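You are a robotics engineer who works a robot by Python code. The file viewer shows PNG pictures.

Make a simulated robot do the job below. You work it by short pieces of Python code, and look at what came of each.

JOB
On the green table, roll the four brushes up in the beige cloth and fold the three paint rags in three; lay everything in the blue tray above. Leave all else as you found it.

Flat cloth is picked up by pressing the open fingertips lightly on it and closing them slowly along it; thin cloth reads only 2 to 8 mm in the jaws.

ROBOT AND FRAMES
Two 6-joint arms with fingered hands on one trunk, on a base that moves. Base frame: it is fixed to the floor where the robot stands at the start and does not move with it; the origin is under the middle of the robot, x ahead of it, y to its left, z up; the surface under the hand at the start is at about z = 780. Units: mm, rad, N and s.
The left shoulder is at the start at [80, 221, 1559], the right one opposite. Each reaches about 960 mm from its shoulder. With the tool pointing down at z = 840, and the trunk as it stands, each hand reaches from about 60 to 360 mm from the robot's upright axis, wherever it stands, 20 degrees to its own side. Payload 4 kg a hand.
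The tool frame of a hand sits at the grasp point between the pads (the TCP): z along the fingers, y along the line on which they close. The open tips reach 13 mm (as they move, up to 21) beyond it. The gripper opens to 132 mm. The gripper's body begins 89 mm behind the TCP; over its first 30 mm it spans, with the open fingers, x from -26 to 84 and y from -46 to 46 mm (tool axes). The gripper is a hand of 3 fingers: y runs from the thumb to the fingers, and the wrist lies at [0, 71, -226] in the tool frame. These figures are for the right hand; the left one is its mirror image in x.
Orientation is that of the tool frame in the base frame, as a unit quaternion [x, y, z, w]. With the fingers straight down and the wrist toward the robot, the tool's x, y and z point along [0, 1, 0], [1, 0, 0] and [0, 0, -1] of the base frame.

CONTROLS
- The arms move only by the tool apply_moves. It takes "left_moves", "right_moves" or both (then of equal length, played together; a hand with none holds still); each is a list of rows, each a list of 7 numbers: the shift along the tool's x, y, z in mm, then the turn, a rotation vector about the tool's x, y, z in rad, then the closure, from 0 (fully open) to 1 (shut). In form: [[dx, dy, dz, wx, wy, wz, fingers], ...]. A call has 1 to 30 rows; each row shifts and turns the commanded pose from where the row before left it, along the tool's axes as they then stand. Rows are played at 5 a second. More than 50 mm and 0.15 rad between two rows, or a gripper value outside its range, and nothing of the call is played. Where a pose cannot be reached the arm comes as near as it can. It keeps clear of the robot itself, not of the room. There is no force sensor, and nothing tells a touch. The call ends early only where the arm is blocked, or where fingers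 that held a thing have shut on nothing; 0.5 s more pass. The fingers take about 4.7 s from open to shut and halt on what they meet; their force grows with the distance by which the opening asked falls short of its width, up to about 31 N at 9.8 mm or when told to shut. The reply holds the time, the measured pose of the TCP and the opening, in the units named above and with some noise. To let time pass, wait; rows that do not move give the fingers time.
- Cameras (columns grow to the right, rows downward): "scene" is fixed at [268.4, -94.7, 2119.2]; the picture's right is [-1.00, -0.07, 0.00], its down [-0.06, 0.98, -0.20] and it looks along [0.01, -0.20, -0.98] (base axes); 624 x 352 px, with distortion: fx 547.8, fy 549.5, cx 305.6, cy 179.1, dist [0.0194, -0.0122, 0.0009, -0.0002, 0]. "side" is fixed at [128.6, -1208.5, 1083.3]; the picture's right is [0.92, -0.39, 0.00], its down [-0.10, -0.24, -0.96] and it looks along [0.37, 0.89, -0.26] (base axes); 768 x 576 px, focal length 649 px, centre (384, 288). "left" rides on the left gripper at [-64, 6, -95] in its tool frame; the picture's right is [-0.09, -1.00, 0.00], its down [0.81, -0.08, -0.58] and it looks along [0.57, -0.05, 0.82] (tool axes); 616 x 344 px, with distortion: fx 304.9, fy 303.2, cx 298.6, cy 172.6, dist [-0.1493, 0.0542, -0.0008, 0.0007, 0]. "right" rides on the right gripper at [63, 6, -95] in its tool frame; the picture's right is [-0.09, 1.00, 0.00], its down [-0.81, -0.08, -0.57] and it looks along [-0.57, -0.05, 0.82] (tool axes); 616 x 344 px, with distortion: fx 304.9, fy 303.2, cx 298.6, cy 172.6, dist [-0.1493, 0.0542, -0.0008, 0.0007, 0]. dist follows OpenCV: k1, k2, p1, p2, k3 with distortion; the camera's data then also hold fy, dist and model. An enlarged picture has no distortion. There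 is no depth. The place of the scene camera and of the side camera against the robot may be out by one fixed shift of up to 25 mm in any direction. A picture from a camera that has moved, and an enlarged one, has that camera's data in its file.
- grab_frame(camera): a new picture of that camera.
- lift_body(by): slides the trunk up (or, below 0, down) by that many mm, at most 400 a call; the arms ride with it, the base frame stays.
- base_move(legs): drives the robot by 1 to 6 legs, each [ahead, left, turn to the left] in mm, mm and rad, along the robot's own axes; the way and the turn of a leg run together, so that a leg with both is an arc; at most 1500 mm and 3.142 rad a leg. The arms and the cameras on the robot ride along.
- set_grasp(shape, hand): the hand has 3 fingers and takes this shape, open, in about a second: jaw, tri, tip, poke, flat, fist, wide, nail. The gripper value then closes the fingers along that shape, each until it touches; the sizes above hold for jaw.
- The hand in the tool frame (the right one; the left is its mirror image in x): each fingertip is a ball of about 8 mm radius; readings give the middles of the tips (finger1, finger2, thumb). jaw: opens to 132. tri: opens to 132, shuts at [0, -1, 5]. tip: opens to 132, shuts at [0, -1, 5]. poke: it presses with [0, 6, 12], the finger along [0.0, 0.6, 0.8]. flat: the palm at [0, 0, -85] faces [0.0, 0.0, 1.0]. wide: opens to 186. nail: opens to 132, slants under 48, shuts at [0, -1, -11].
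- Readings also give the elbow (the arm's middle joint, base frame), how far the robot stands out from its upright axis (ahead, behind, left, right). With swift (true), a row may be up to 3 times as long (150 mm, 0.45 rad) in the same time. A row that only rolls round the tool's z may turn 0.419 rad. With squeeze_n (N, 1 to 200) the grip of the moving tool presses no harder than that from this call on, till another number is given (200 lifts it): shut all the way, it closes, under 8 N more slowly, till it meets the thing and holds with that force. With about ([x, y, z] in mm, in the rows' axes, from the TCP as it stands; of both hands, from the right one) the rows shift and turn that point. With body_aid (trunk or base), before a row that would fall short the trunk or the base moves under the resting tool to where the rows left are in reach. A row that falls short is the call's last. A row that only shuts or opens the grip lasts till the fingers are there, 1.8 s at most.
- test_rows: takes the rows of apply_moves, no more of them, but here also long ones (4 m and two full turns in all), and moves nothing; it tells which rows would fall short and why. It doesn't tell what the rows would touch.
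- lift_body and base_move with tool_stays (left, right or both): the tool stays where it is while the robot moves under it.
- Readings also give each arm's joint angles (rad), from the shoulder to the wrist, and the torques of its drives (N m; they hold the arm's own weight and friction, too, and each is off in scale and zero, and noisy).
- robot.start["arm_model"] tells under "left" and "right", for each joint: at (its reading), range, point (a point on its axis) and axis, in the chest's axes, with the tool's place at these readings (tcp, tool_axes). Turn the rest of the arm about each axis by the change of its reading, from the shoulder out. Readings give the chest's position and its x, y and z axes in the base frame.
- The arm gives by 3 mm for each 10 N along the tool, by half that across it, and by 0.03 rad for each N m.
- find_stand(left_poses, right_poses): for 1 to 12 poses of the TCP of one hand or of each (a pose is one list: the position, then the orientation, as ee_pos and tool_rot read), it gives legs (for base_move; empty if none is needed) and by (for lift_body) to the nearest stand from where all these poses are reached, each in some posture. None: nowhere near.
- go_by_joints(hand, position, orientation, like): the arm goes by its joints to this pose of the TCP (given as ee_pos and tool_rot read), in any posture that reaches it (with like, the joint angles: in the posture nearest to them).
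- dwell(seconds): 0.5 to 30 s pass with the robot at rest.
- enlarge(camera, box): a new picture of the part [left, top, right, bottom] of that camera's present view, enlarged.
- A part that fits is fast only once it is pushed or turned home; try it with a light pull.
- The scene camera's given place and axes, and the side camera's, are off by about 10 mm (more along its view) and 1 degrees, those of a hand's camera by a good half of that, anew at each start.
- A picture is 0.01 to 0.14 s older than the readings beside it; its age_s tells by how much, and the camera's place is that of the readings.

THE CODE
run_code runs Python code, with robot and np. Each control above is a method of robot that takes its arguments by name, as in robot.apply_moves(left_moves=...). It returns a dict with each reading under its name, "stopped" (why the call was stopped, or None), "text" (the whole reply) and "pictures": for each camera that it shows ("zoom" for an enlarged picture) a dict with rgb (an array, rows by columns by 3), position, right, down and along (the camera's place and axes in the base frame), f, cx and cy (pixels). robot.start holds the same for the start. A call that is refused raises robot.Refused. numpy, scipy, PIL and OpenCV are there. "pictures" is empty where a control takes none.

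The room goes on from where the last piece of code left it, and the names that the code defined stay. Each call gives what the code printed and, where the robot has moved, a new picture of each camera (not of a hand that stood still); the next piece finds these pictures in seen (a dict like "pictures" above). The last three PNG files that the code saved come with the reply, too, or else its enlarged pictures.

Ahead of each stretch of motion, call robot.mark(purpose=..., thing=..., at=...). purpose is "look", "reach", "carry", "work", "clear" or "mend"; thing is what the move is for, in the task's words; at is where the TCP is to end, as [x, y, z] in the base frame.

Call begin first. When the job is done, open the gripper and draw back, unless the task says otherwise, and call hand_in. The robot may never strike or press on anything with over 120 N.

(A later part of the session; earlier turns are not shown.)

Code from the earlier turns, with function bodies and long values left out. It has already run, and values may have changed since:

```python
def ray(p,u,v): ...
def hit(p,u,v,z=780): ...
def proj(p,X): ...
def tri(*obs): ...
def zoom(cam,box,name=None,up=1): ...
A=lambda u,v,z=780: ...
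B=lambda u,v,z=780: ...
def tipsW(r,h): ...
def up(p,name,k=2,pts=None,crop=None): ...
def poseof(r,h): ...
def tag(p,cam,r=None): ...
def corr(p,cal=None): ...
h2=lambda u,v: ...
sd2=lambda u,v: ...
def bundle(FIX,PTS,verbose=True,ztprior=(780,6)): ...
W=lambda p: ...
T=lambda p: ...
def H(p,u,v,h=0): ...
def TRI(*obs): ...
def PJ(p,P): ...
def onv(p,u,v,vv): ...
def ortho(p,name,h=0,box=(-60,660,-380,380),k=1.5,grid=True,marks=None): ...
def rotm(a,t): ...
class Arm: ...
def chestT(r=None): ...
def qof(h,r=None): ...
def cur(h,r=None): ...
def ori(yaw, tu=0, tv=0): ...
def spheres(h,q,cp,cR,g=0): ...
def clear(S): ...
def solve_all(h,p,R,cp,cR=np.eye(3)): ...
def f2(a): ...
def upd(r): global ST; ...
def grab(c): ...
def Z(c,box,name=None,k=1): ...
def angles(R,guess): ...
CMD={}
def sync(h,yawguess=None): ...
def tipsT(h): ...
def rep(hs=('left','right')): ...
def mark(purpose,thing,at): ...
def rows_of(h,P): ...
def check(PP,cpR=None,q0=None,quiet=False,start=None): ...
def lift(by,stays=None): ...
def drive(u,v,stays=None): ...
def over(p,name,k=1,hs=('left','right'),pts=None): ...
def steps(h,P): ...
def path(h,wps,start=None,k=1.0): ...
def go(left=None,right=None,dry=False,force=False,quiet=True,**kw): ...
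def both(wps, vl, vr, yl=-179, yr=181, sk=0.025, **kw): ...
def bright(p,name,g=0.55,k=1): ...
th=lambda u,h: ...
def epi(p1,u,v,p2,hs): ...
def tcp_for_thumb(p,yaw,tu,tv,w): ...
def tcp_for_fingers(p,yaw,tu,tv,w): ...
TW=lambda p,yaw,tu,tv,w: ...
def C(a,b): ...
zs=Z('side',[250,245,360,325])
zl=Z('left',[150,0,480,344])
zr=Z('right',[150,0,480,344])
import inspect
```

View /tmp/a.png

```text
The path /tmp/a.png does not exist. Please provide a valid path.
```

View /workdir/runs/start0/a.png

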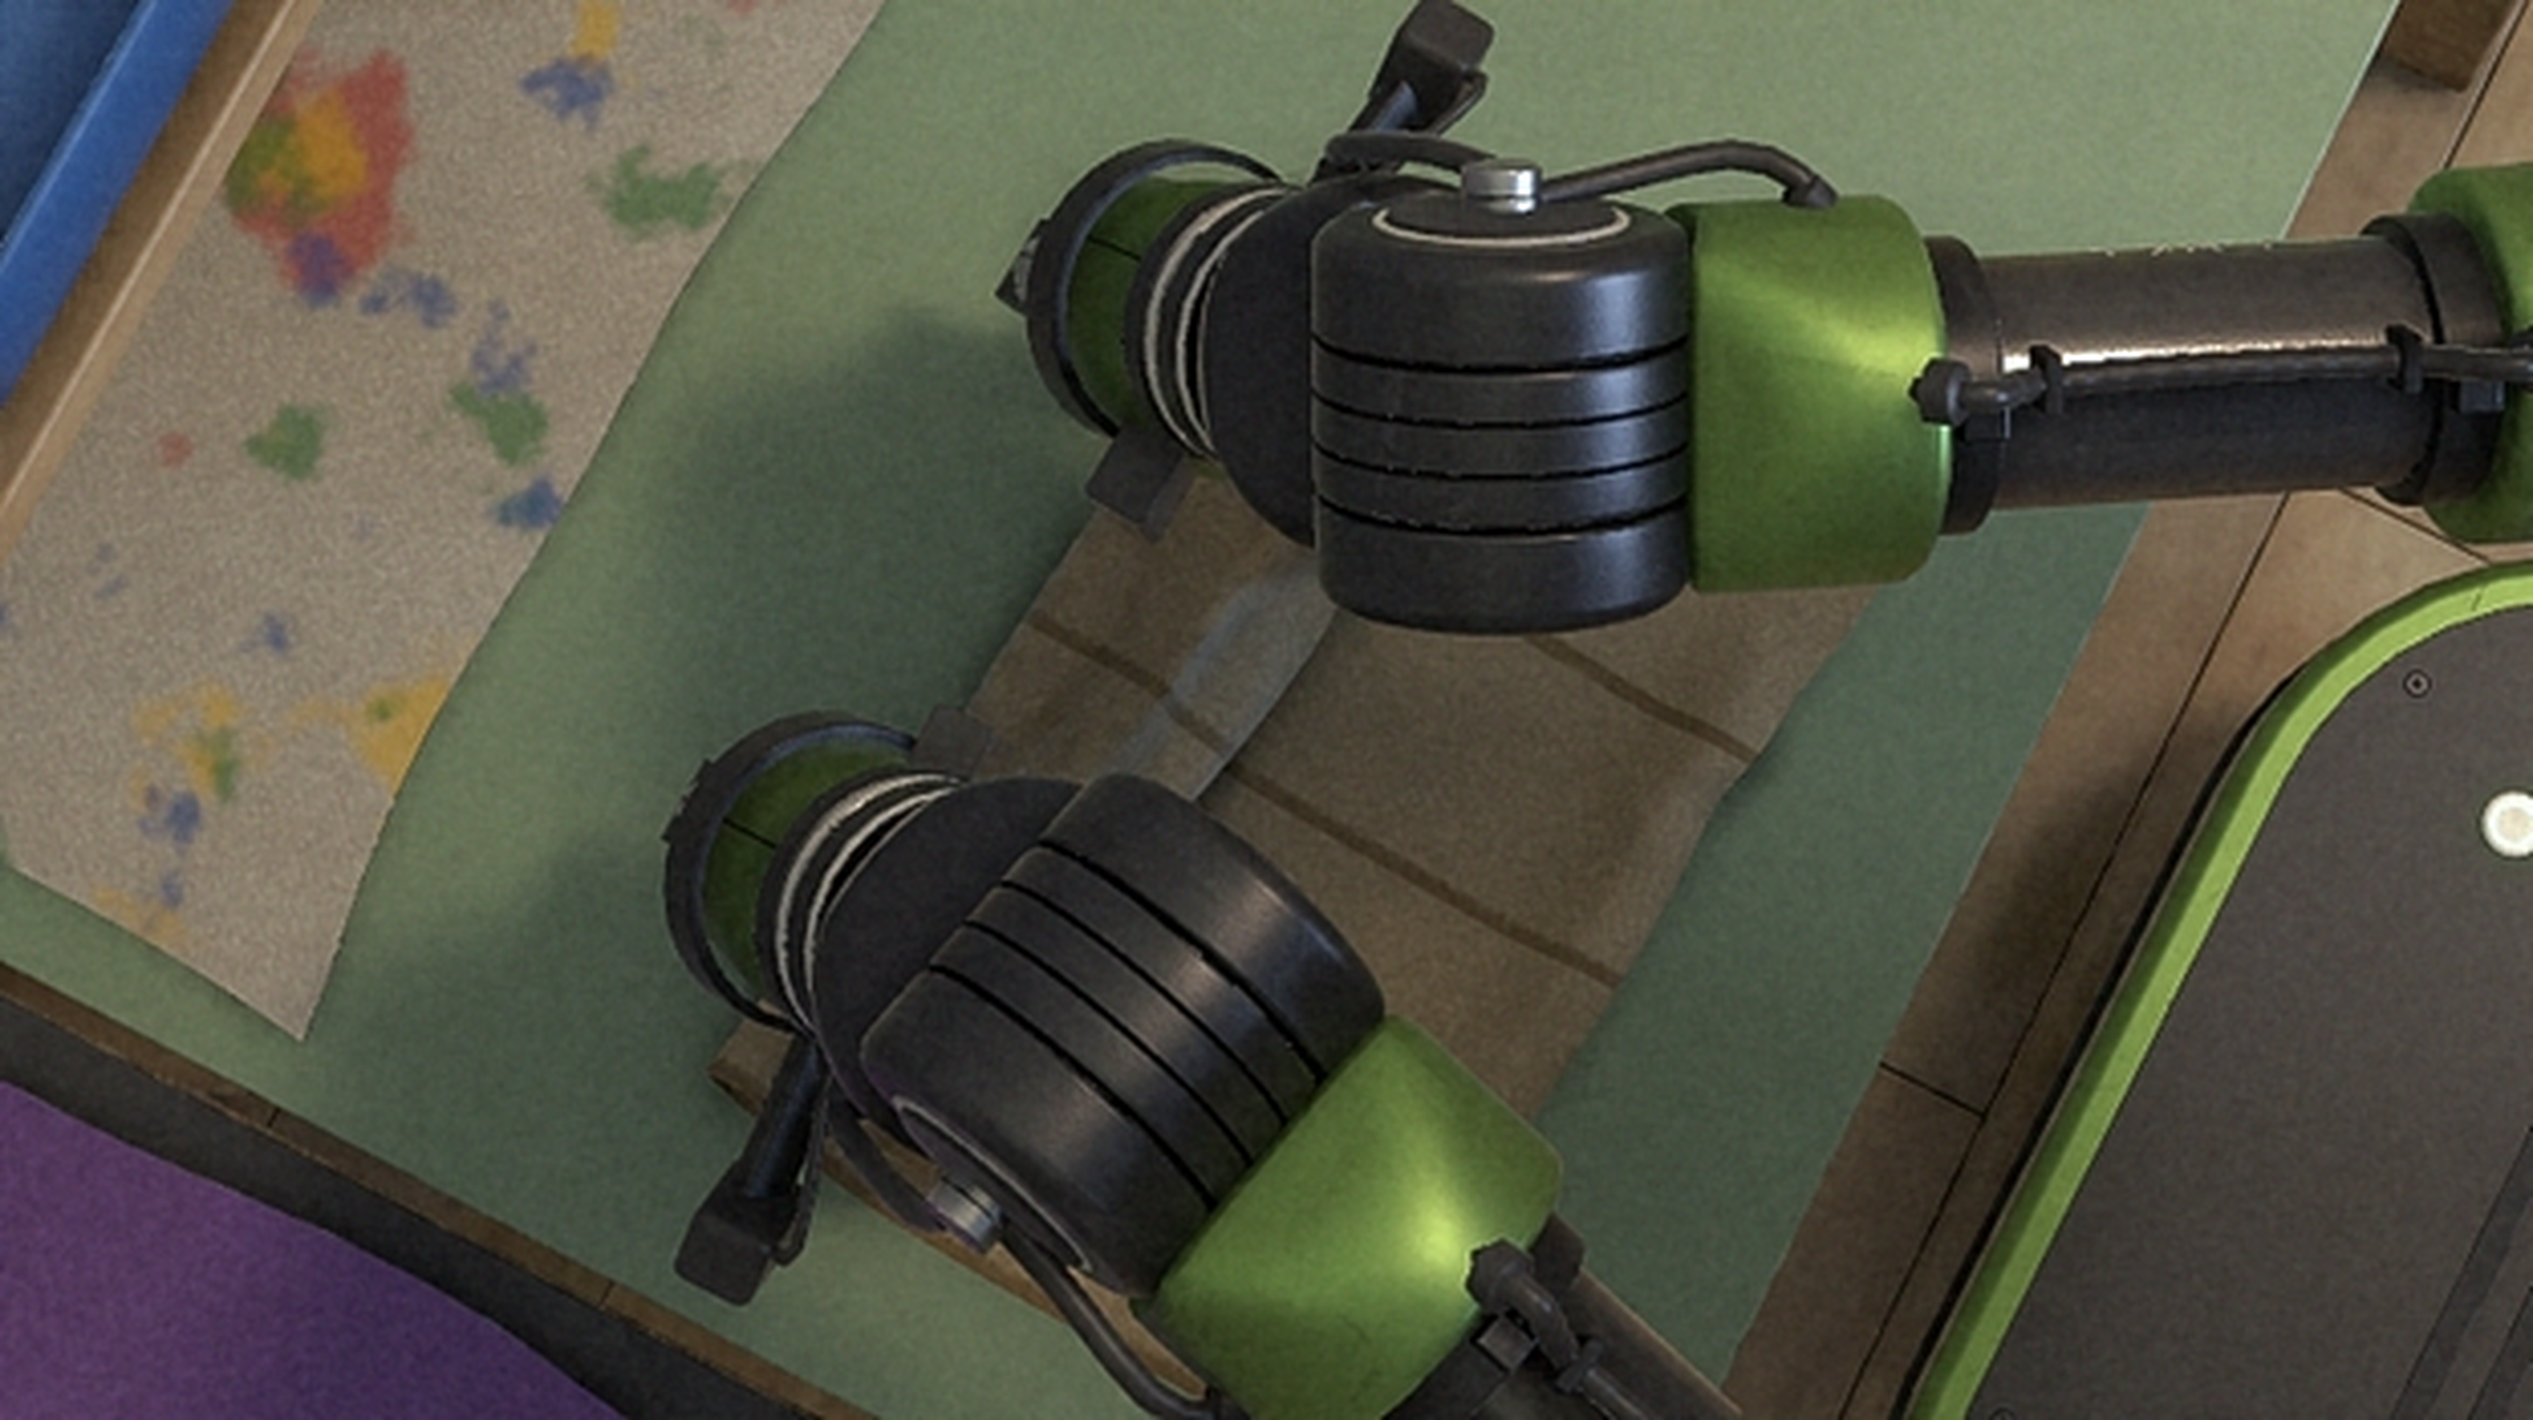

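```python
import os
import time
for x in os.listdir('.'):
    print(x, time.time()-os.path.getmtime(x))
```

```text
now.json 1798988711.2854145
.link 0.05737137794494629
z_left.png 2460.8252696990967
.new 9.95879316329956
a.png 23.361390590667725
.mark 9.957396984100342
.shown 57.58140015602112
z3.png 58.10541534423828
z1.png 59.637420892715454
printed.txt 3360.299953699112
pics 22.8152973651886
z2.png 58.94543695449829
z_right.png 2459.617334127426
b.png 20.73344898223877
at 191 s; pictures: none, as the robot has not moved
```

```python
pd=Z('side',[215,235,365,345],'z1.png',1)
pl=grab('left');pr=grab('right')
bright(pl,'z2.png',0.6,2);bright(pr,'z3.png',0.6,2)
```

```text
at 191 s; pictures: z1.png, z2.png, z3.png
```

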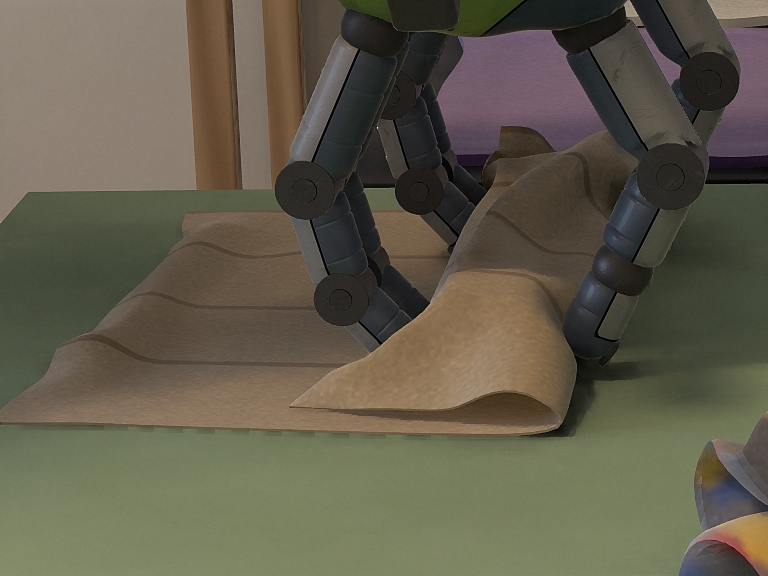

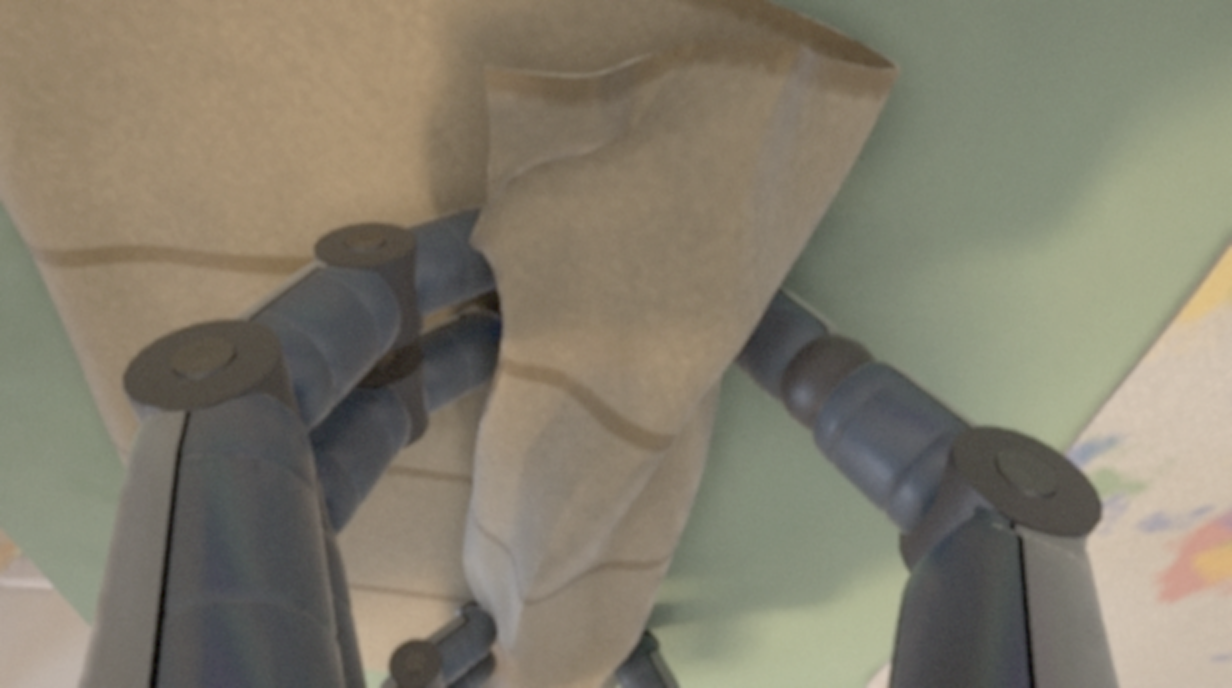

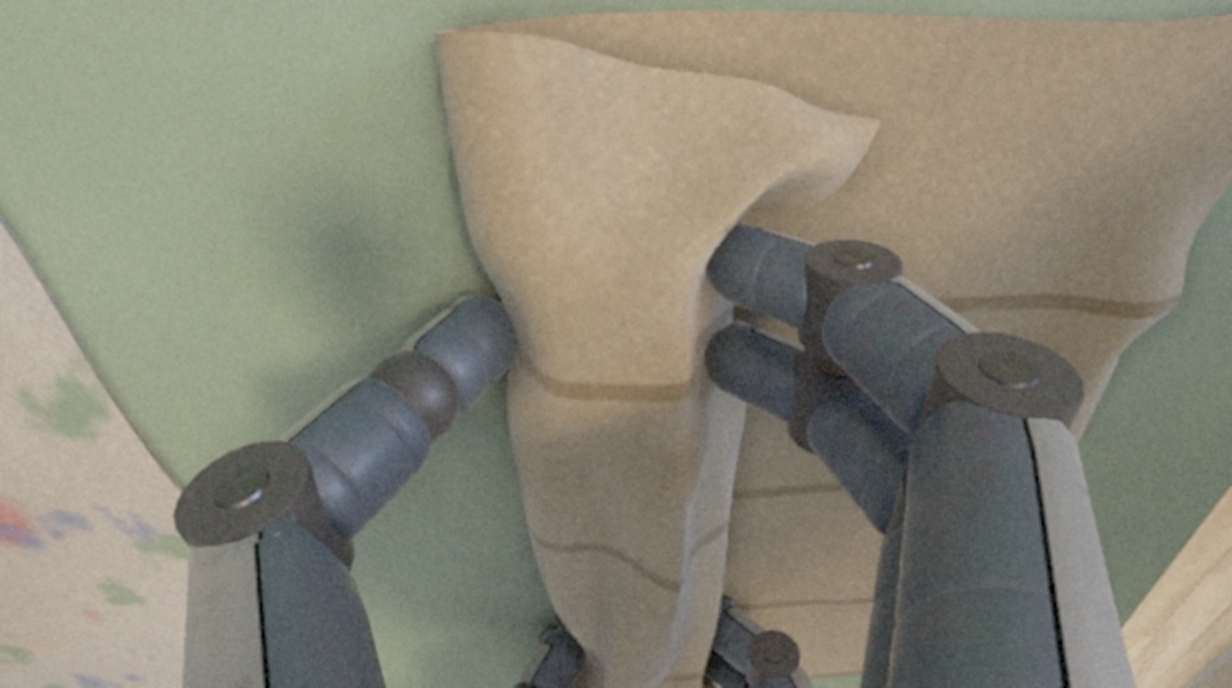

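```python
ps=Z('scene',[190,160,340,300])
print(ps['rgb'].shape)
print('s1',TRI((ps,432.4,187.7),(pd,55,350),(pr,*h2(1180,297))))
print('s2',TRI((ps,398.5,242.2),(pd,128,296)))
print('s3',TRI((pl,*h2(35,250)),(pd,175,247)))
print('corner R',H(pd,0,422,1),'corner L',H(pd,184,214,1))
print('inner corner',TRI((pr,*h2(878,122)),(pd,291,406)))
ortho(ps,'z1.png',h=5,box=(0,260,-20,320),k=3)
```

```text
(350, 624, 3)
s1 (array([55.5, 87.7,  5.4]), array([0.8, 0.3, 0.8]))
s2 (array([ 64.2, 148.3,   4.7]), array([2.3, 2.3]))
s3 (array([ 71.4, 210.2,   4.6]), array([0.1, 0.1]))
corner R [51.2 29.8  1. ] corner L [ 64.4 270.4   1. ]
inner corner (array([132.5,  37.8,   2.1]), array([0.2, 0.2]))
at 191 s; pictures: z1.png
```

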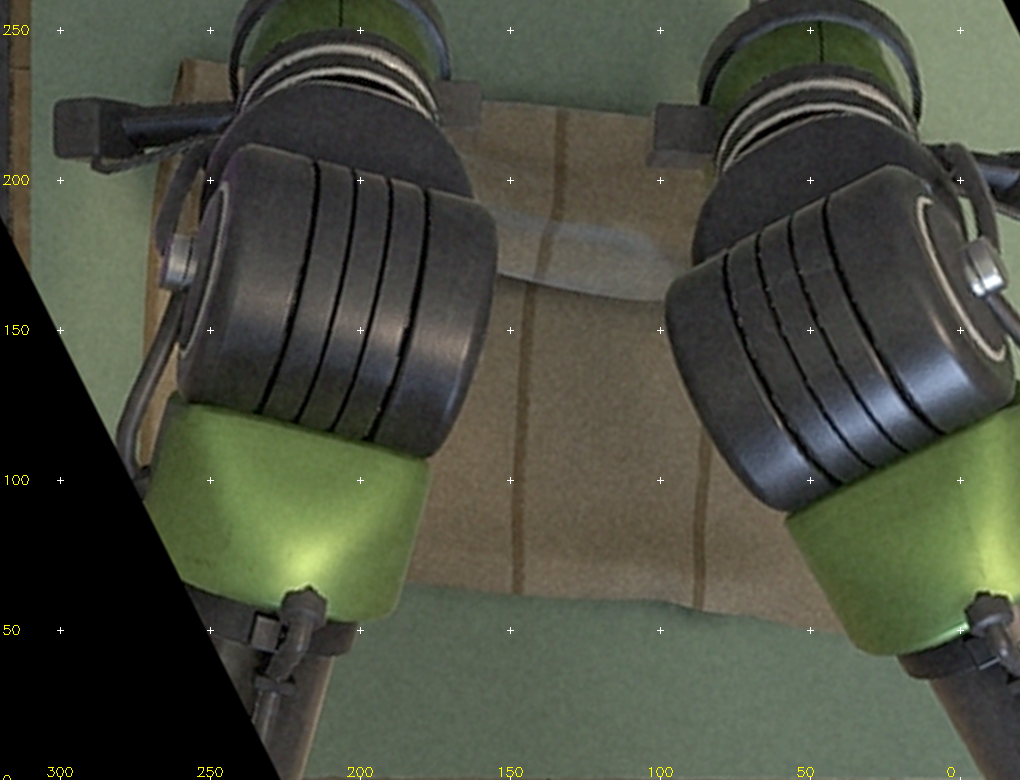

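```python
mark('reach','beige cloth, near edge',[65,150,32])
go(left=[(5,[188,208,21,-181,0,0,66]),(3,[186,209,52,-181,0,0,68]),(4,[135,220,62,-182,0,0,48]),(5,[84,230,34,-183,0,0,26])],
   right=[(5,[178,70,21,177,0,0,66]),(3,[176,70,52,177,0,0,68]),(4,[120,70,62,176,0,0,48]),(5,[65,70,34,175,0,0,26])],squeeze_n=200,quiet=False)
rep()
pd=Z('side',[200,235,350,345],'z1.png',1)
pl=grab('left');pr=grab('right')
bright(pl,'z2.png',0.6,2);bright(pr,'z3.png',0.6,2)
```

```text
left n 17 step 17 0.006 unreach [] margin [1.59 0.77 0.36 2.68 0.73 0.10] |q5|min 1.15 dq 0.05 clear 56 knuckle/table @0 qend [-0.28 -0.38 2.21 -0.17 -1.16 -2.88]
right n 17 step 18 0.006 unreach [] margin [1.07 0.96 0.50 2.34 0.58 0.47] |q5|min 1.24 dq 0.05 clear 56 knuckle/table @0 qend [-0.80 -0.19 2.06 -0.52 -1.40 -2.31]
arms 15 wrist/wrist @5
left at [ 83.6 229.7  33.7] [-183.     0.2    0. ] cmd [  84.  230.   34. -183.    0.    0.   26.] w 25.4 tips [ 62.9 242.5  29.1] [ 62.6 218.6  28.9] [105.6 228.7  30. ]
right at [65.  70.7 33.6] [175.2   0.2   0.1] cmd [ 65.  70.  34. 175.   0.   0.  26.] w 24.4 tips [43.1 60.5 28.1] [46.5 84.  28.1] [85.8 68.8 29. ]
t 195.1 chest [-294.8   82.3  570. ]
at 195 s; pictures: scene, right, left, side, z1.png, z2.png, z3.png
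```

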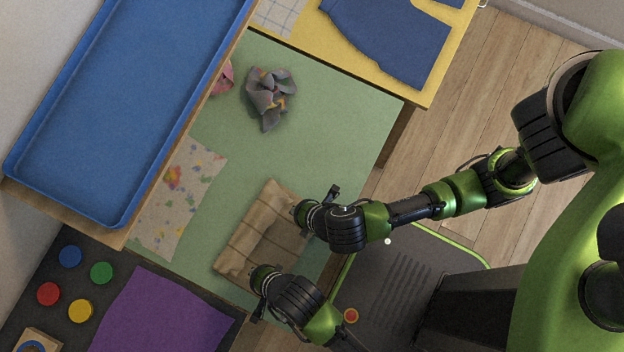

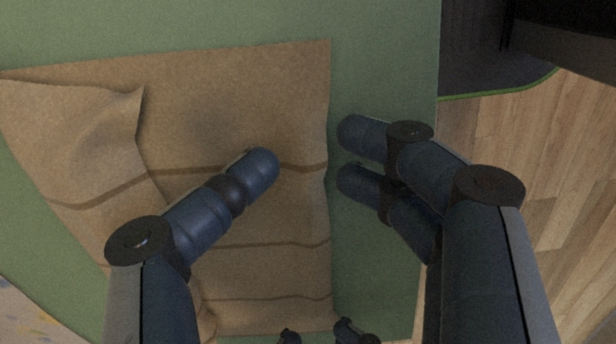

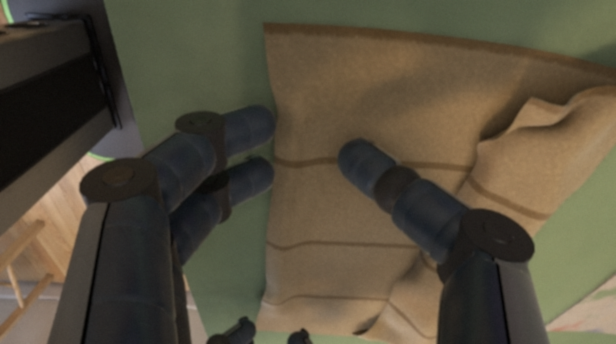

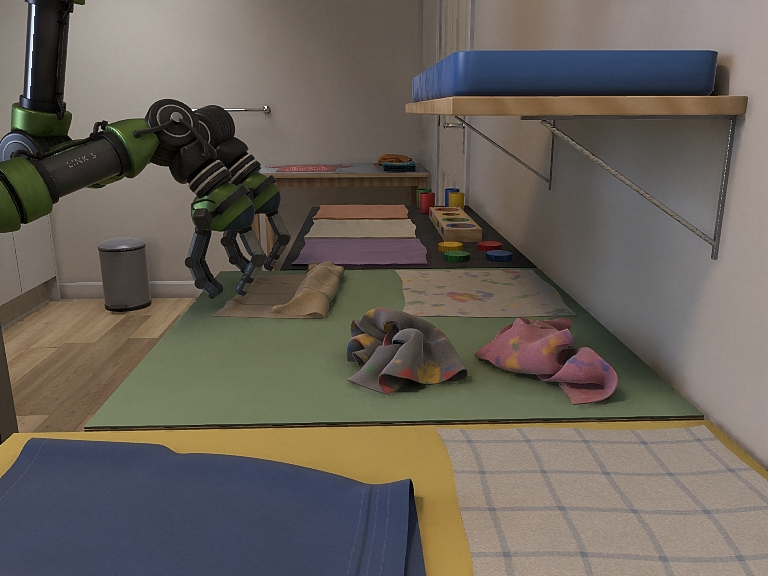

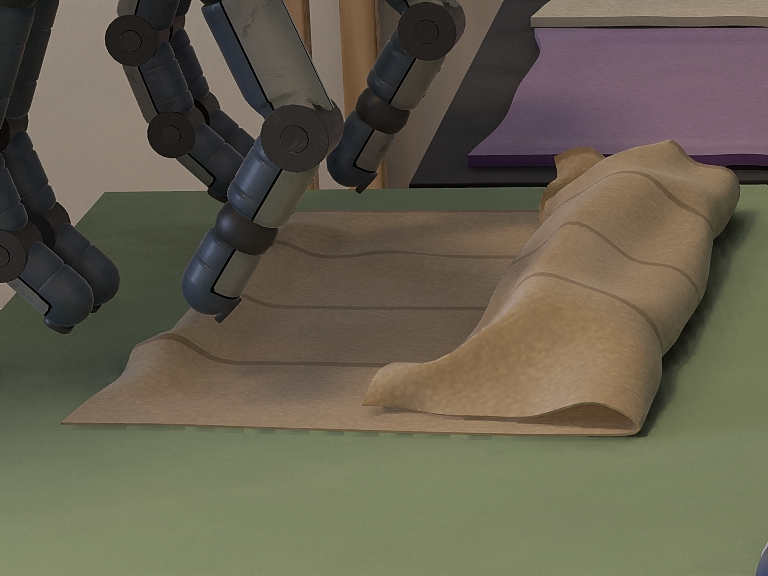

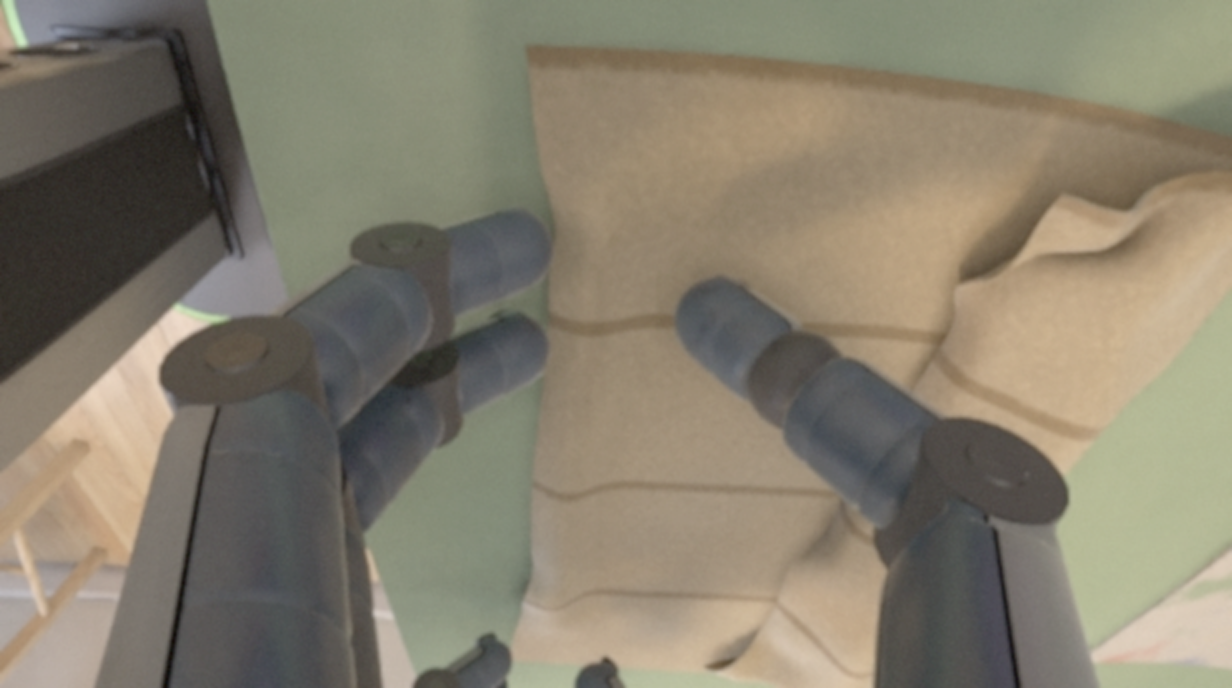

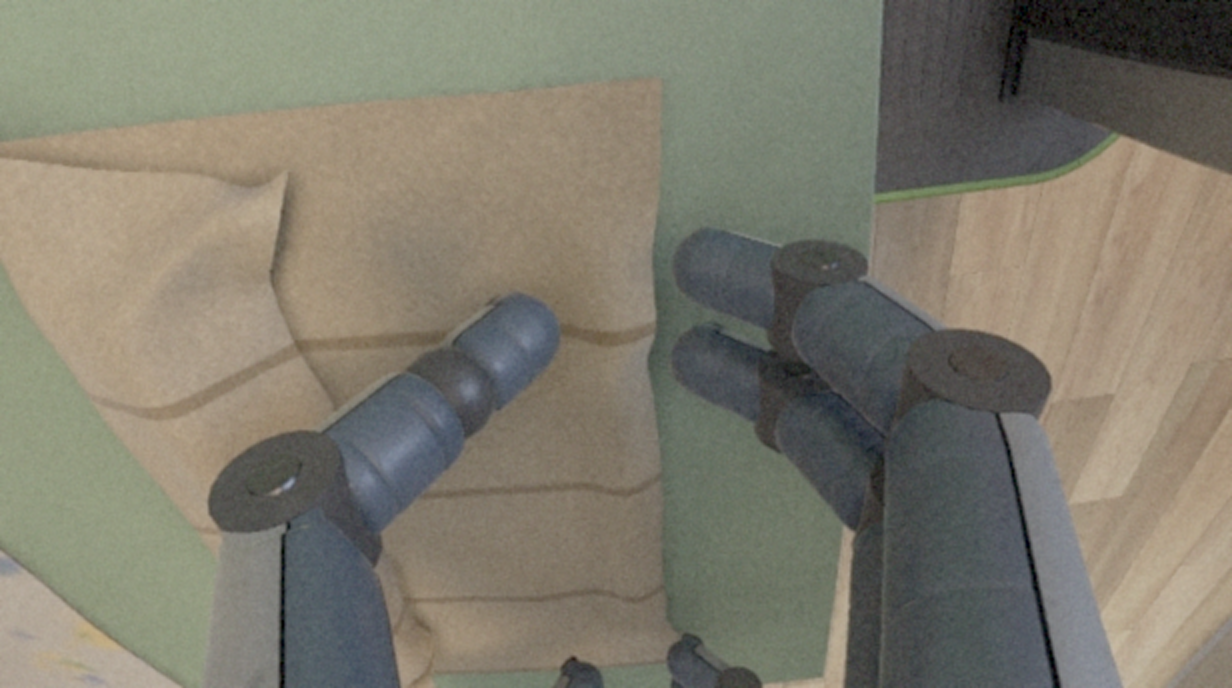

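```python
for px in [(661,80),(657,200),(655,260),(655,325),(650,360)]: print('R',H(pr,*h2(*px),3))
for px in [(527,46),(545,180),(552,240),(548,320),(543,400)]: print('L',H(pl,*h2(*px),3))
ps=Z('scene',[190,160,340,300])
ortho(ps,'z1.png',h=15,box=(30,260,-20,320),k=3)
for px,vv in [((540,273),75),((660,335),75),((600,222),137),((700,285),137),((630,172),200),((712,228),200),((672,141),225),((738,185),232)]: print(px,onv(pd,*px,vv))
```

```text
R [46.8 28.6  3. ]
R [51.2 54.9  3. ]
R [53.7 70.1  3. ]
R [56.2 88.9  3. ]
R [59.  99.9  3. ]
L [ 64.  274.1   3. ]
L [ 67.4 246.3   3. ]
L [ 68.8 231.8   3. ]
L [ 67.6 209.7   3. ]
L [ 65.9 183.3   3. ]
(540, 273) [180.1  75.   31. ]
(660, 335) [215.1  75.   11.3]
(600, 222) [193.9 137.   30.6]
(700, 285) [224.8 137.    9.6]
(630, 172) [199.8 200.   31.6]
(712, 228) [226.7 200.   12. ]
(672, 141) [212.8 225.   36.3]
(738, 185) [234.7 232.   18.9]
at 195 s; pictures: z1.png
```

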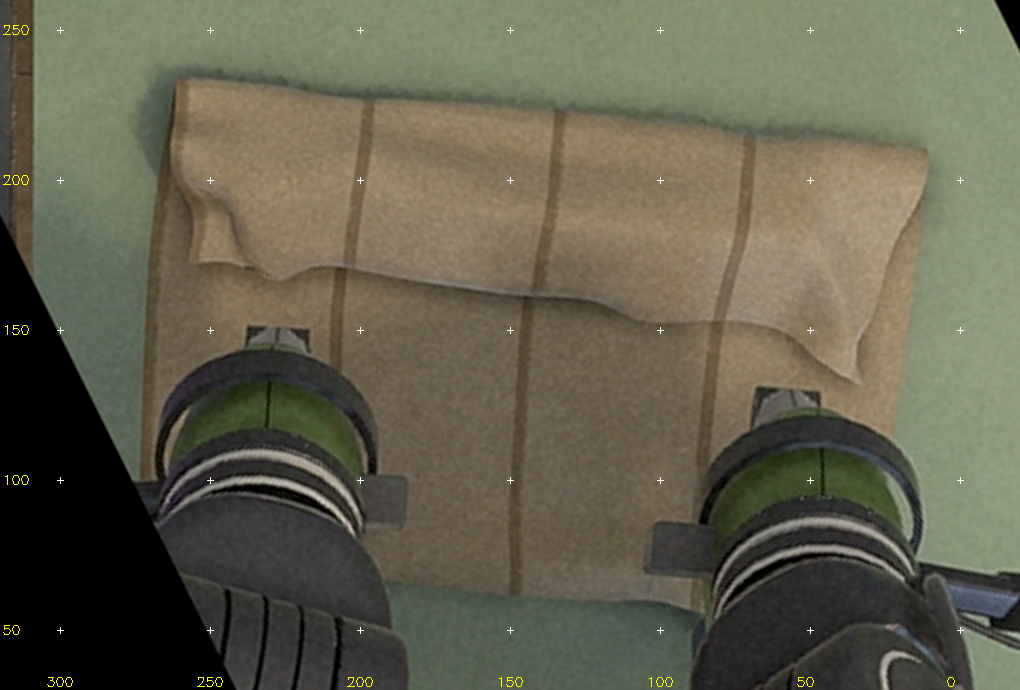

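```python
mark('reach','beige cloth, near edge',[73,150,13])
go(left=[(4,[81,230,13,-182,0,0,26]),(9,[81,230,13,-182,0,0,0]),(2,[81,230,13,-182,0,0,0])],
   right=[(4,[65,70,13,175,0,0,26]),(9,[65,70,13,175,0,0,0]),(2,[65,70,13,175,0,0,0])],squeeze_n=200)
rep()
pd=Z('side',[200,235,350,345],'z1.png',1)
pl=grab('left');pr=grab('right')
bright(pl,'z2.png',0.6,2);bright(pr,'z3.png',0.6,2)
```

```text
left at [ 80.7 229.9  13.1] [-182.    -0.     0.2] cmd [  81.  230.   13. -182.    0.    0.    0.] w 7.0 tips [ 74.5 241.2  10.2] [ 74.9 218.2  10.1] [ 86.2 229.5  12.9]
right at [64.9 71.  12.8] [175.2   0.2   0.1] cmd [ 65.  70.  13. 175.   0.   0.   0.] w 8.4 tips [59.5 59.1 11. ] [59.4 83.4  9.4] [70.  70.4 12.7]
t 199.2 chest [-295.    82.4  570. ]
at 199 s; pictures: scene, right, left, side, z1.png, z2.png, z3.png
```

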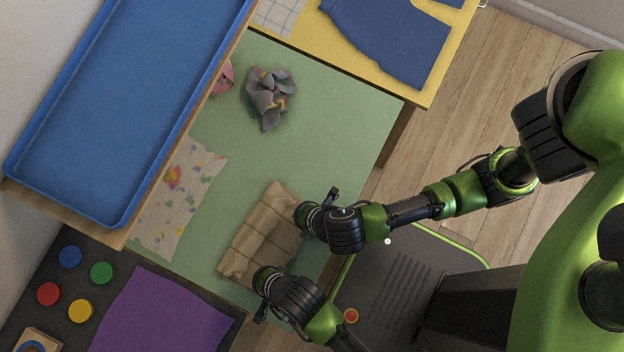

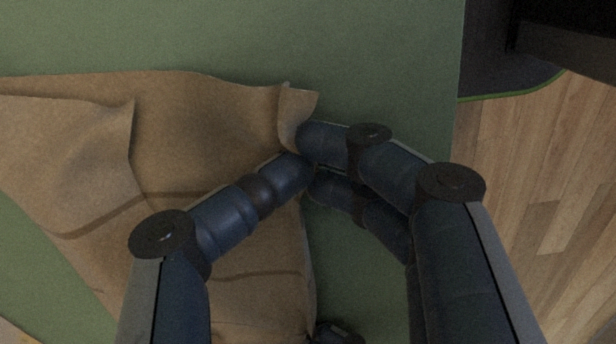

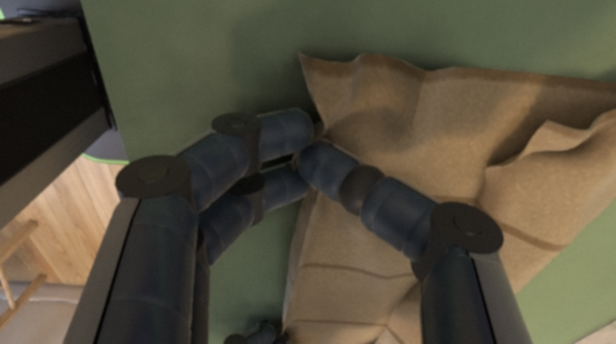

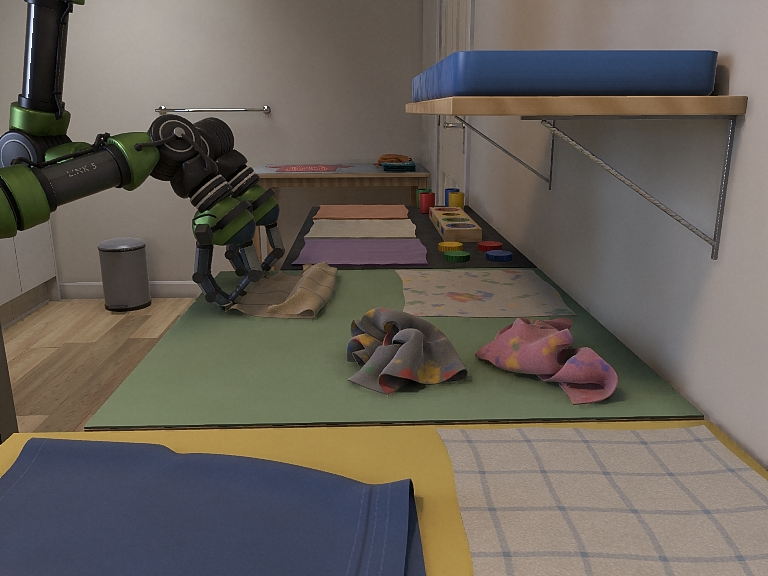

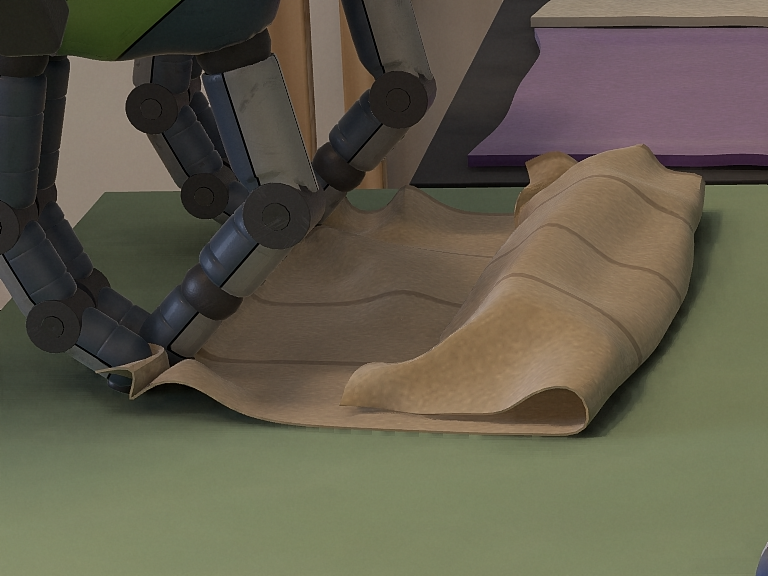

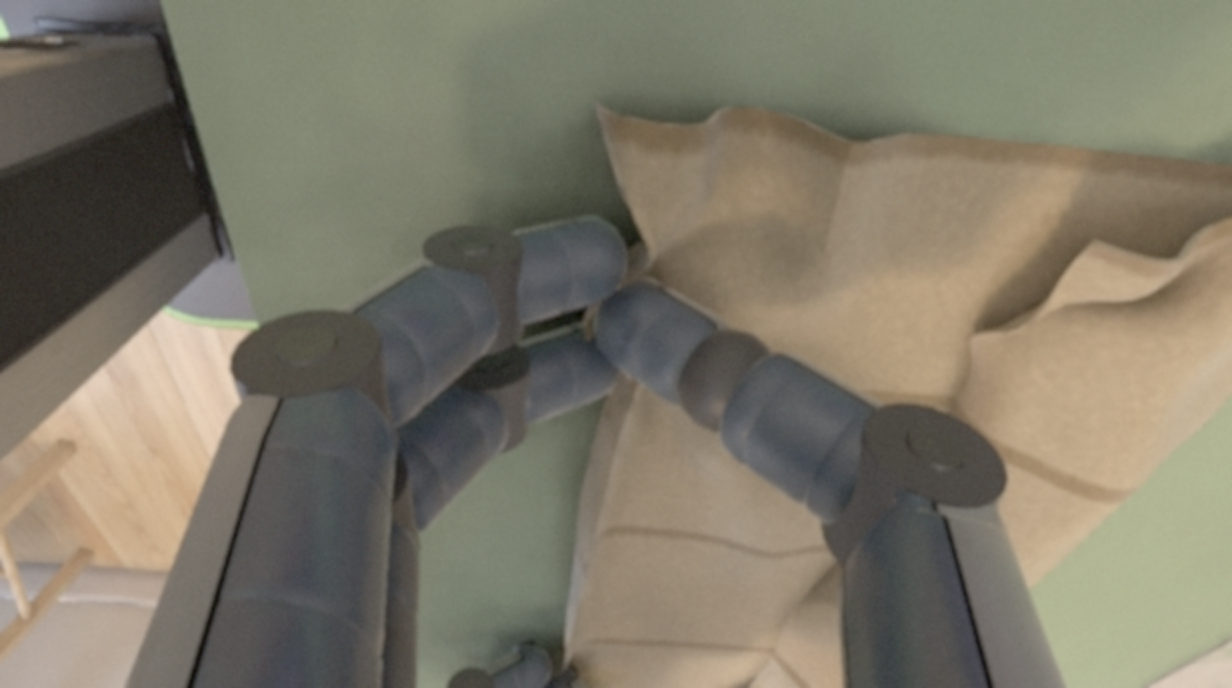

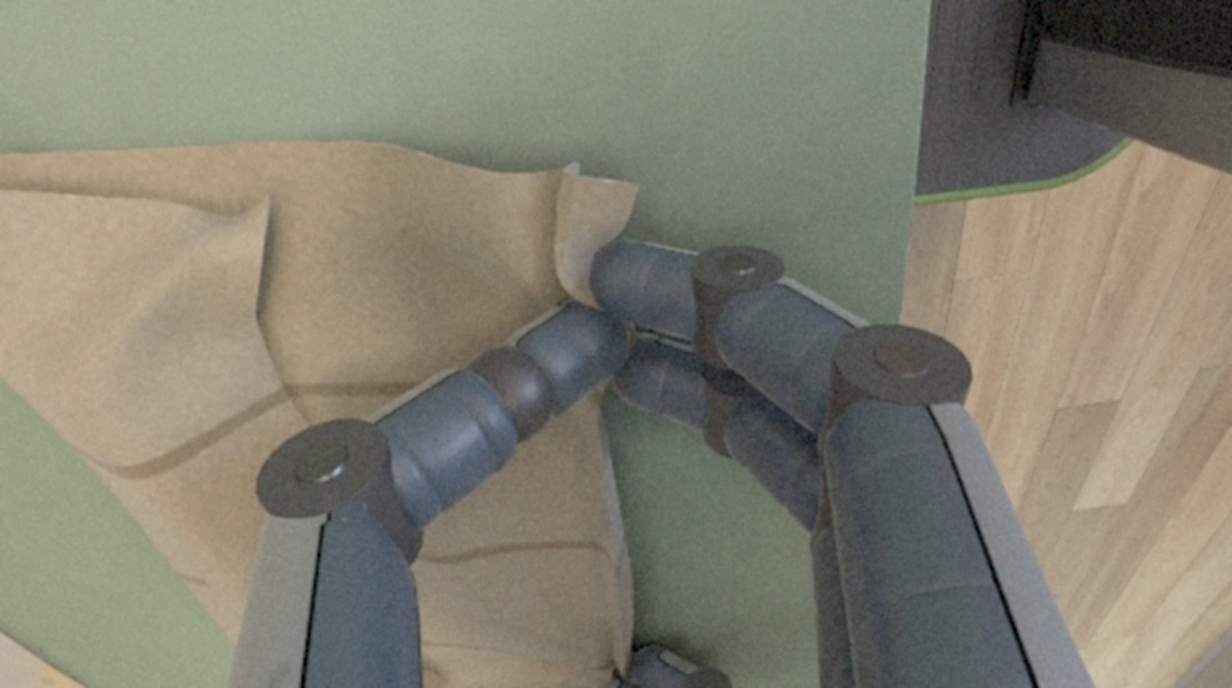

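```python
mark('work','beige cloth round the brushes',[232,150,38])
arc=[(3,-76,46),(3,-42,78),(3,2,86),(3,42,68),(3,66,40)]
go(left=[(n,[173+a,227-0.6*i,h,-182,0,0,0]) for i,(n,a,h) in enumerate(arc)],
   right=[(n,[158+a,67-0.8*i,h,175,0,0,0]) for i,(n,a,h) in enumerate(arc)])
rep()
pd=Z('side',[230,235,380,345],'z1.png',1)
pl=grab('left');pr=grab('right')
bright(pl,'z2.png',0.6,2);bright(pr,'z3.png',0.6,2)
```

```text
left at [238.8 224.1  40. ] [-182.    0.    0.] cmd [ 239.   224.6   40.  -182.     0.     0.     0. ] w 7.0 tips [232.6 235.4  37.1] [233.1 212.4  37. ] [244.3 223.7  39.8]
right at [223.7  65.   39.7] [175.2   0.1   0.1] cmd [224.   63.8  40.  175.    0.    0.    0. ] w 8.4 tips [218.3  53.1  37.9] [218.2  77.4  36.3] [228.9  64.4  39.6]
t 202.7 chest [-293.3   82.4  570. ]
at 203 s; pictures: scene, right, left, side, z1.png, z2.png, z3.png
```

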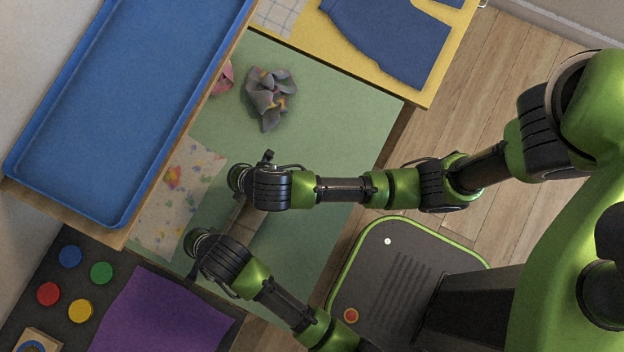

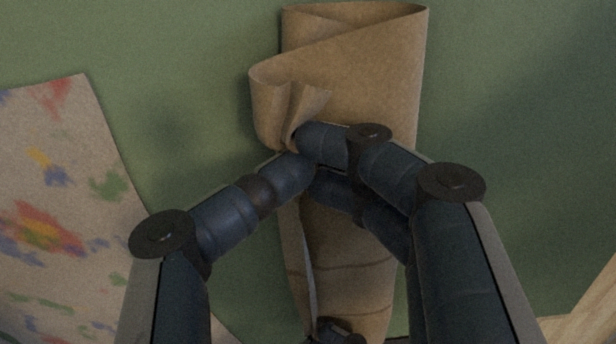

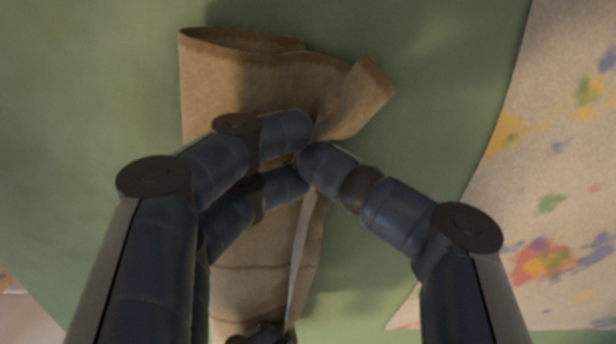

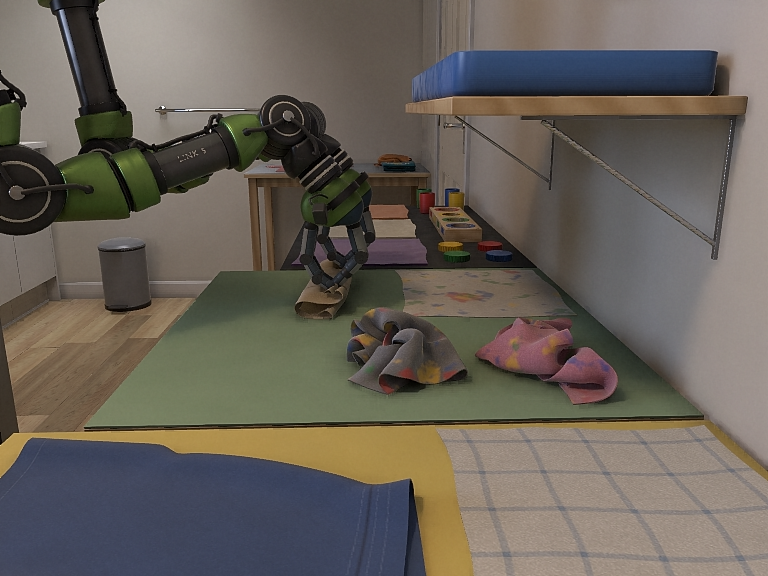

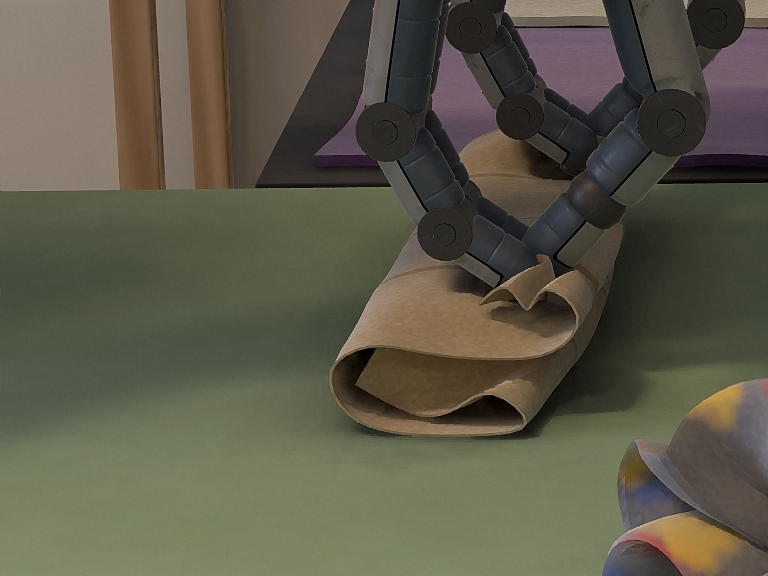

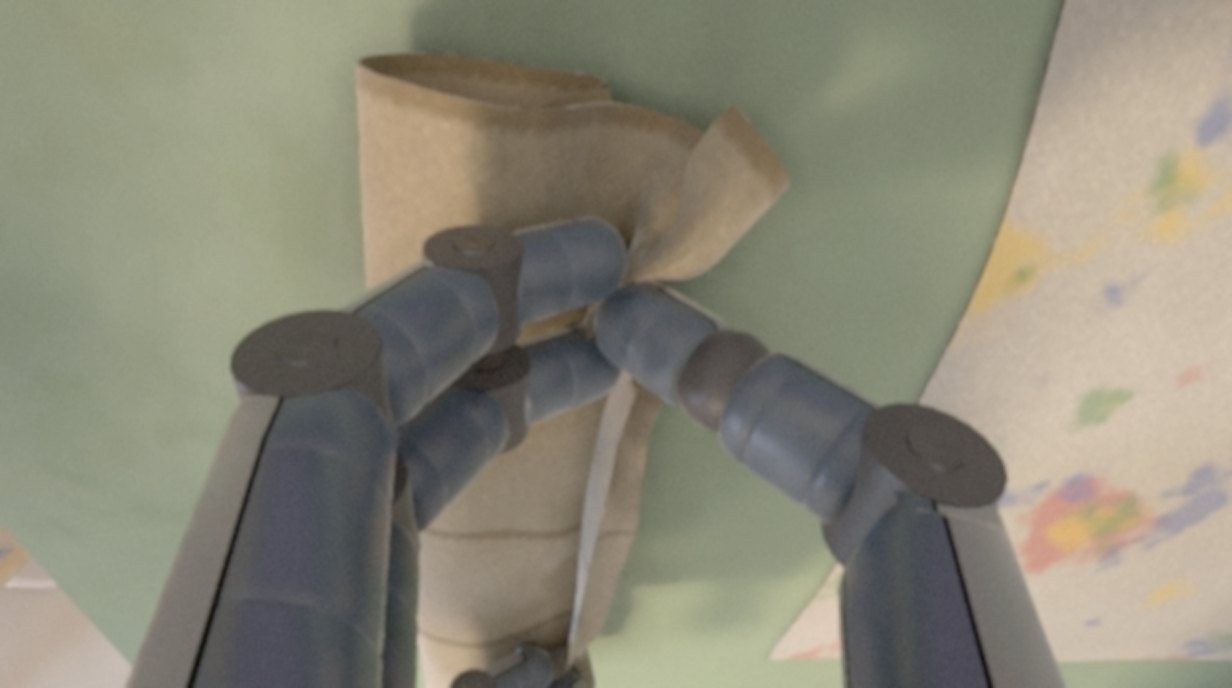

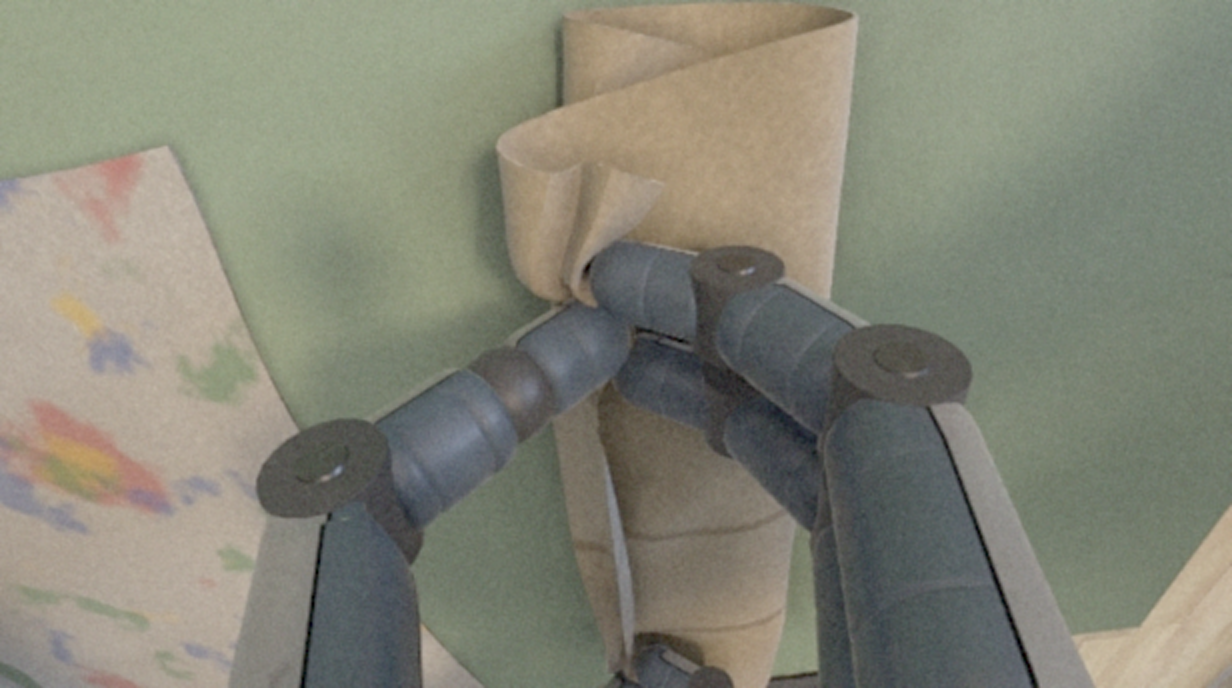

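```python
for px,vv in [((331,372),15),((525,420),12),((578,320),38),((400,272),78),((607,285),75),((622,228),200),((500,130),262),((460,155),262)]: print(px,onv(pd,*px,vv))
print(TRI((pr,*h2(857,14)),(pd,331,368)),TRI((pr,*h2(565,17)),(pd,525,418)))
print('L',H(pl,*h2(358,65),15),H(pl,*h2(608,85),8),H(pl,*h2(420,535),18),H(pl,*h2(640,530),28))
for tu in(-10,-20,-30):
    go(left=[(5,[255,224,35,-182,tu,0,0])],right=[(5,[240,64,35,175,tu,0,0])],dry=True)
```

```text
(331, 372) [169.1  15.   18.7]
(525, 420) [223.1  12.    4.8]
(578, 320) [237.8  38.   26.3]
(400, 272) [183.9  78.   30.4]
(607, 285) [245.4  75.   26.4]
(622, 228) [248.  200.   11.7]
(500, 130) [204.7 262.   31.8]
(460, 155) [190.4 262.   23. ]
(array([169. ,  14.5,  20.1]), array([0.2, 0.2])) (array([223. ,   7.6,   6.7]), array([0.4, 0.4]))
L [186.  264.9  15. ] [234.6 261.    8. ] [182.5 125.7  18. ] [250.3 145.7  28. ]
left n 5 step 5 0.052 unreach [] margin [1.69 1.20 0.73 2.75 0.67 0.00] |q5|min 1.21 dq 0.05 clear 66 knuckle/table @4 qend [-0.16 0.18 1.68 -0.07 -1.34 -3.00]
right n 5 step 5 0.052 unreach [] margin [1.35 1.31 0.86 2.49 0.63 0.38] |q5|min 1.29 dq 0.05 clear 66 knuckle/table @4 qend [-0.47 0.27 1.55 -0.27 -1.38 -2.62]
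arms 35 wrist/wrist @4
left n 5 step 5 0.103 unreach [2, 3, 4] margin [1.69 1.21 0.74 2.76 0.53 0.00] |q5|min 1.23 dq 0.09 clear 35 wrist/shelf @4 qend [-0.14 0.29 1.53 -0.03 -1.48 -3.00]
right n 5 step 5 0.103 unreach [] margin [1.35 1.32 0.87 2.50 0.52 0.34] |q5|min 1.30 dq 0.09 clear 44 wrist/shelf @4 qend [-0.43 0.38 1.41 -0.19 -1.49 -2.66]
arms 34 wrist/wrist @4
left n 6 step 4 0.126 unreach [2, 3, 4, 5] margin [1.69 1.21 0.74 2.76 0.43 0.00] |q5|min 1.23 dq 0.13 clear -2 wrist/shelf @5 qend [-0.13 0.40 1.35 -0.00 -1.58 -3.00]
right n 6 step 4 0.126 unreach [] margin [1.35 1.32 0.87 2.50 0.44 0.31] |q5|min 1.31 dq 0.13 clear 6 wrist/shelf @5 qend [-0.40 0.49 1.22 -0.12 -1.57 -2.69]
arms 34 wrist/wrist @5
at 203 s; pictures: none, as the robot has not moved
```

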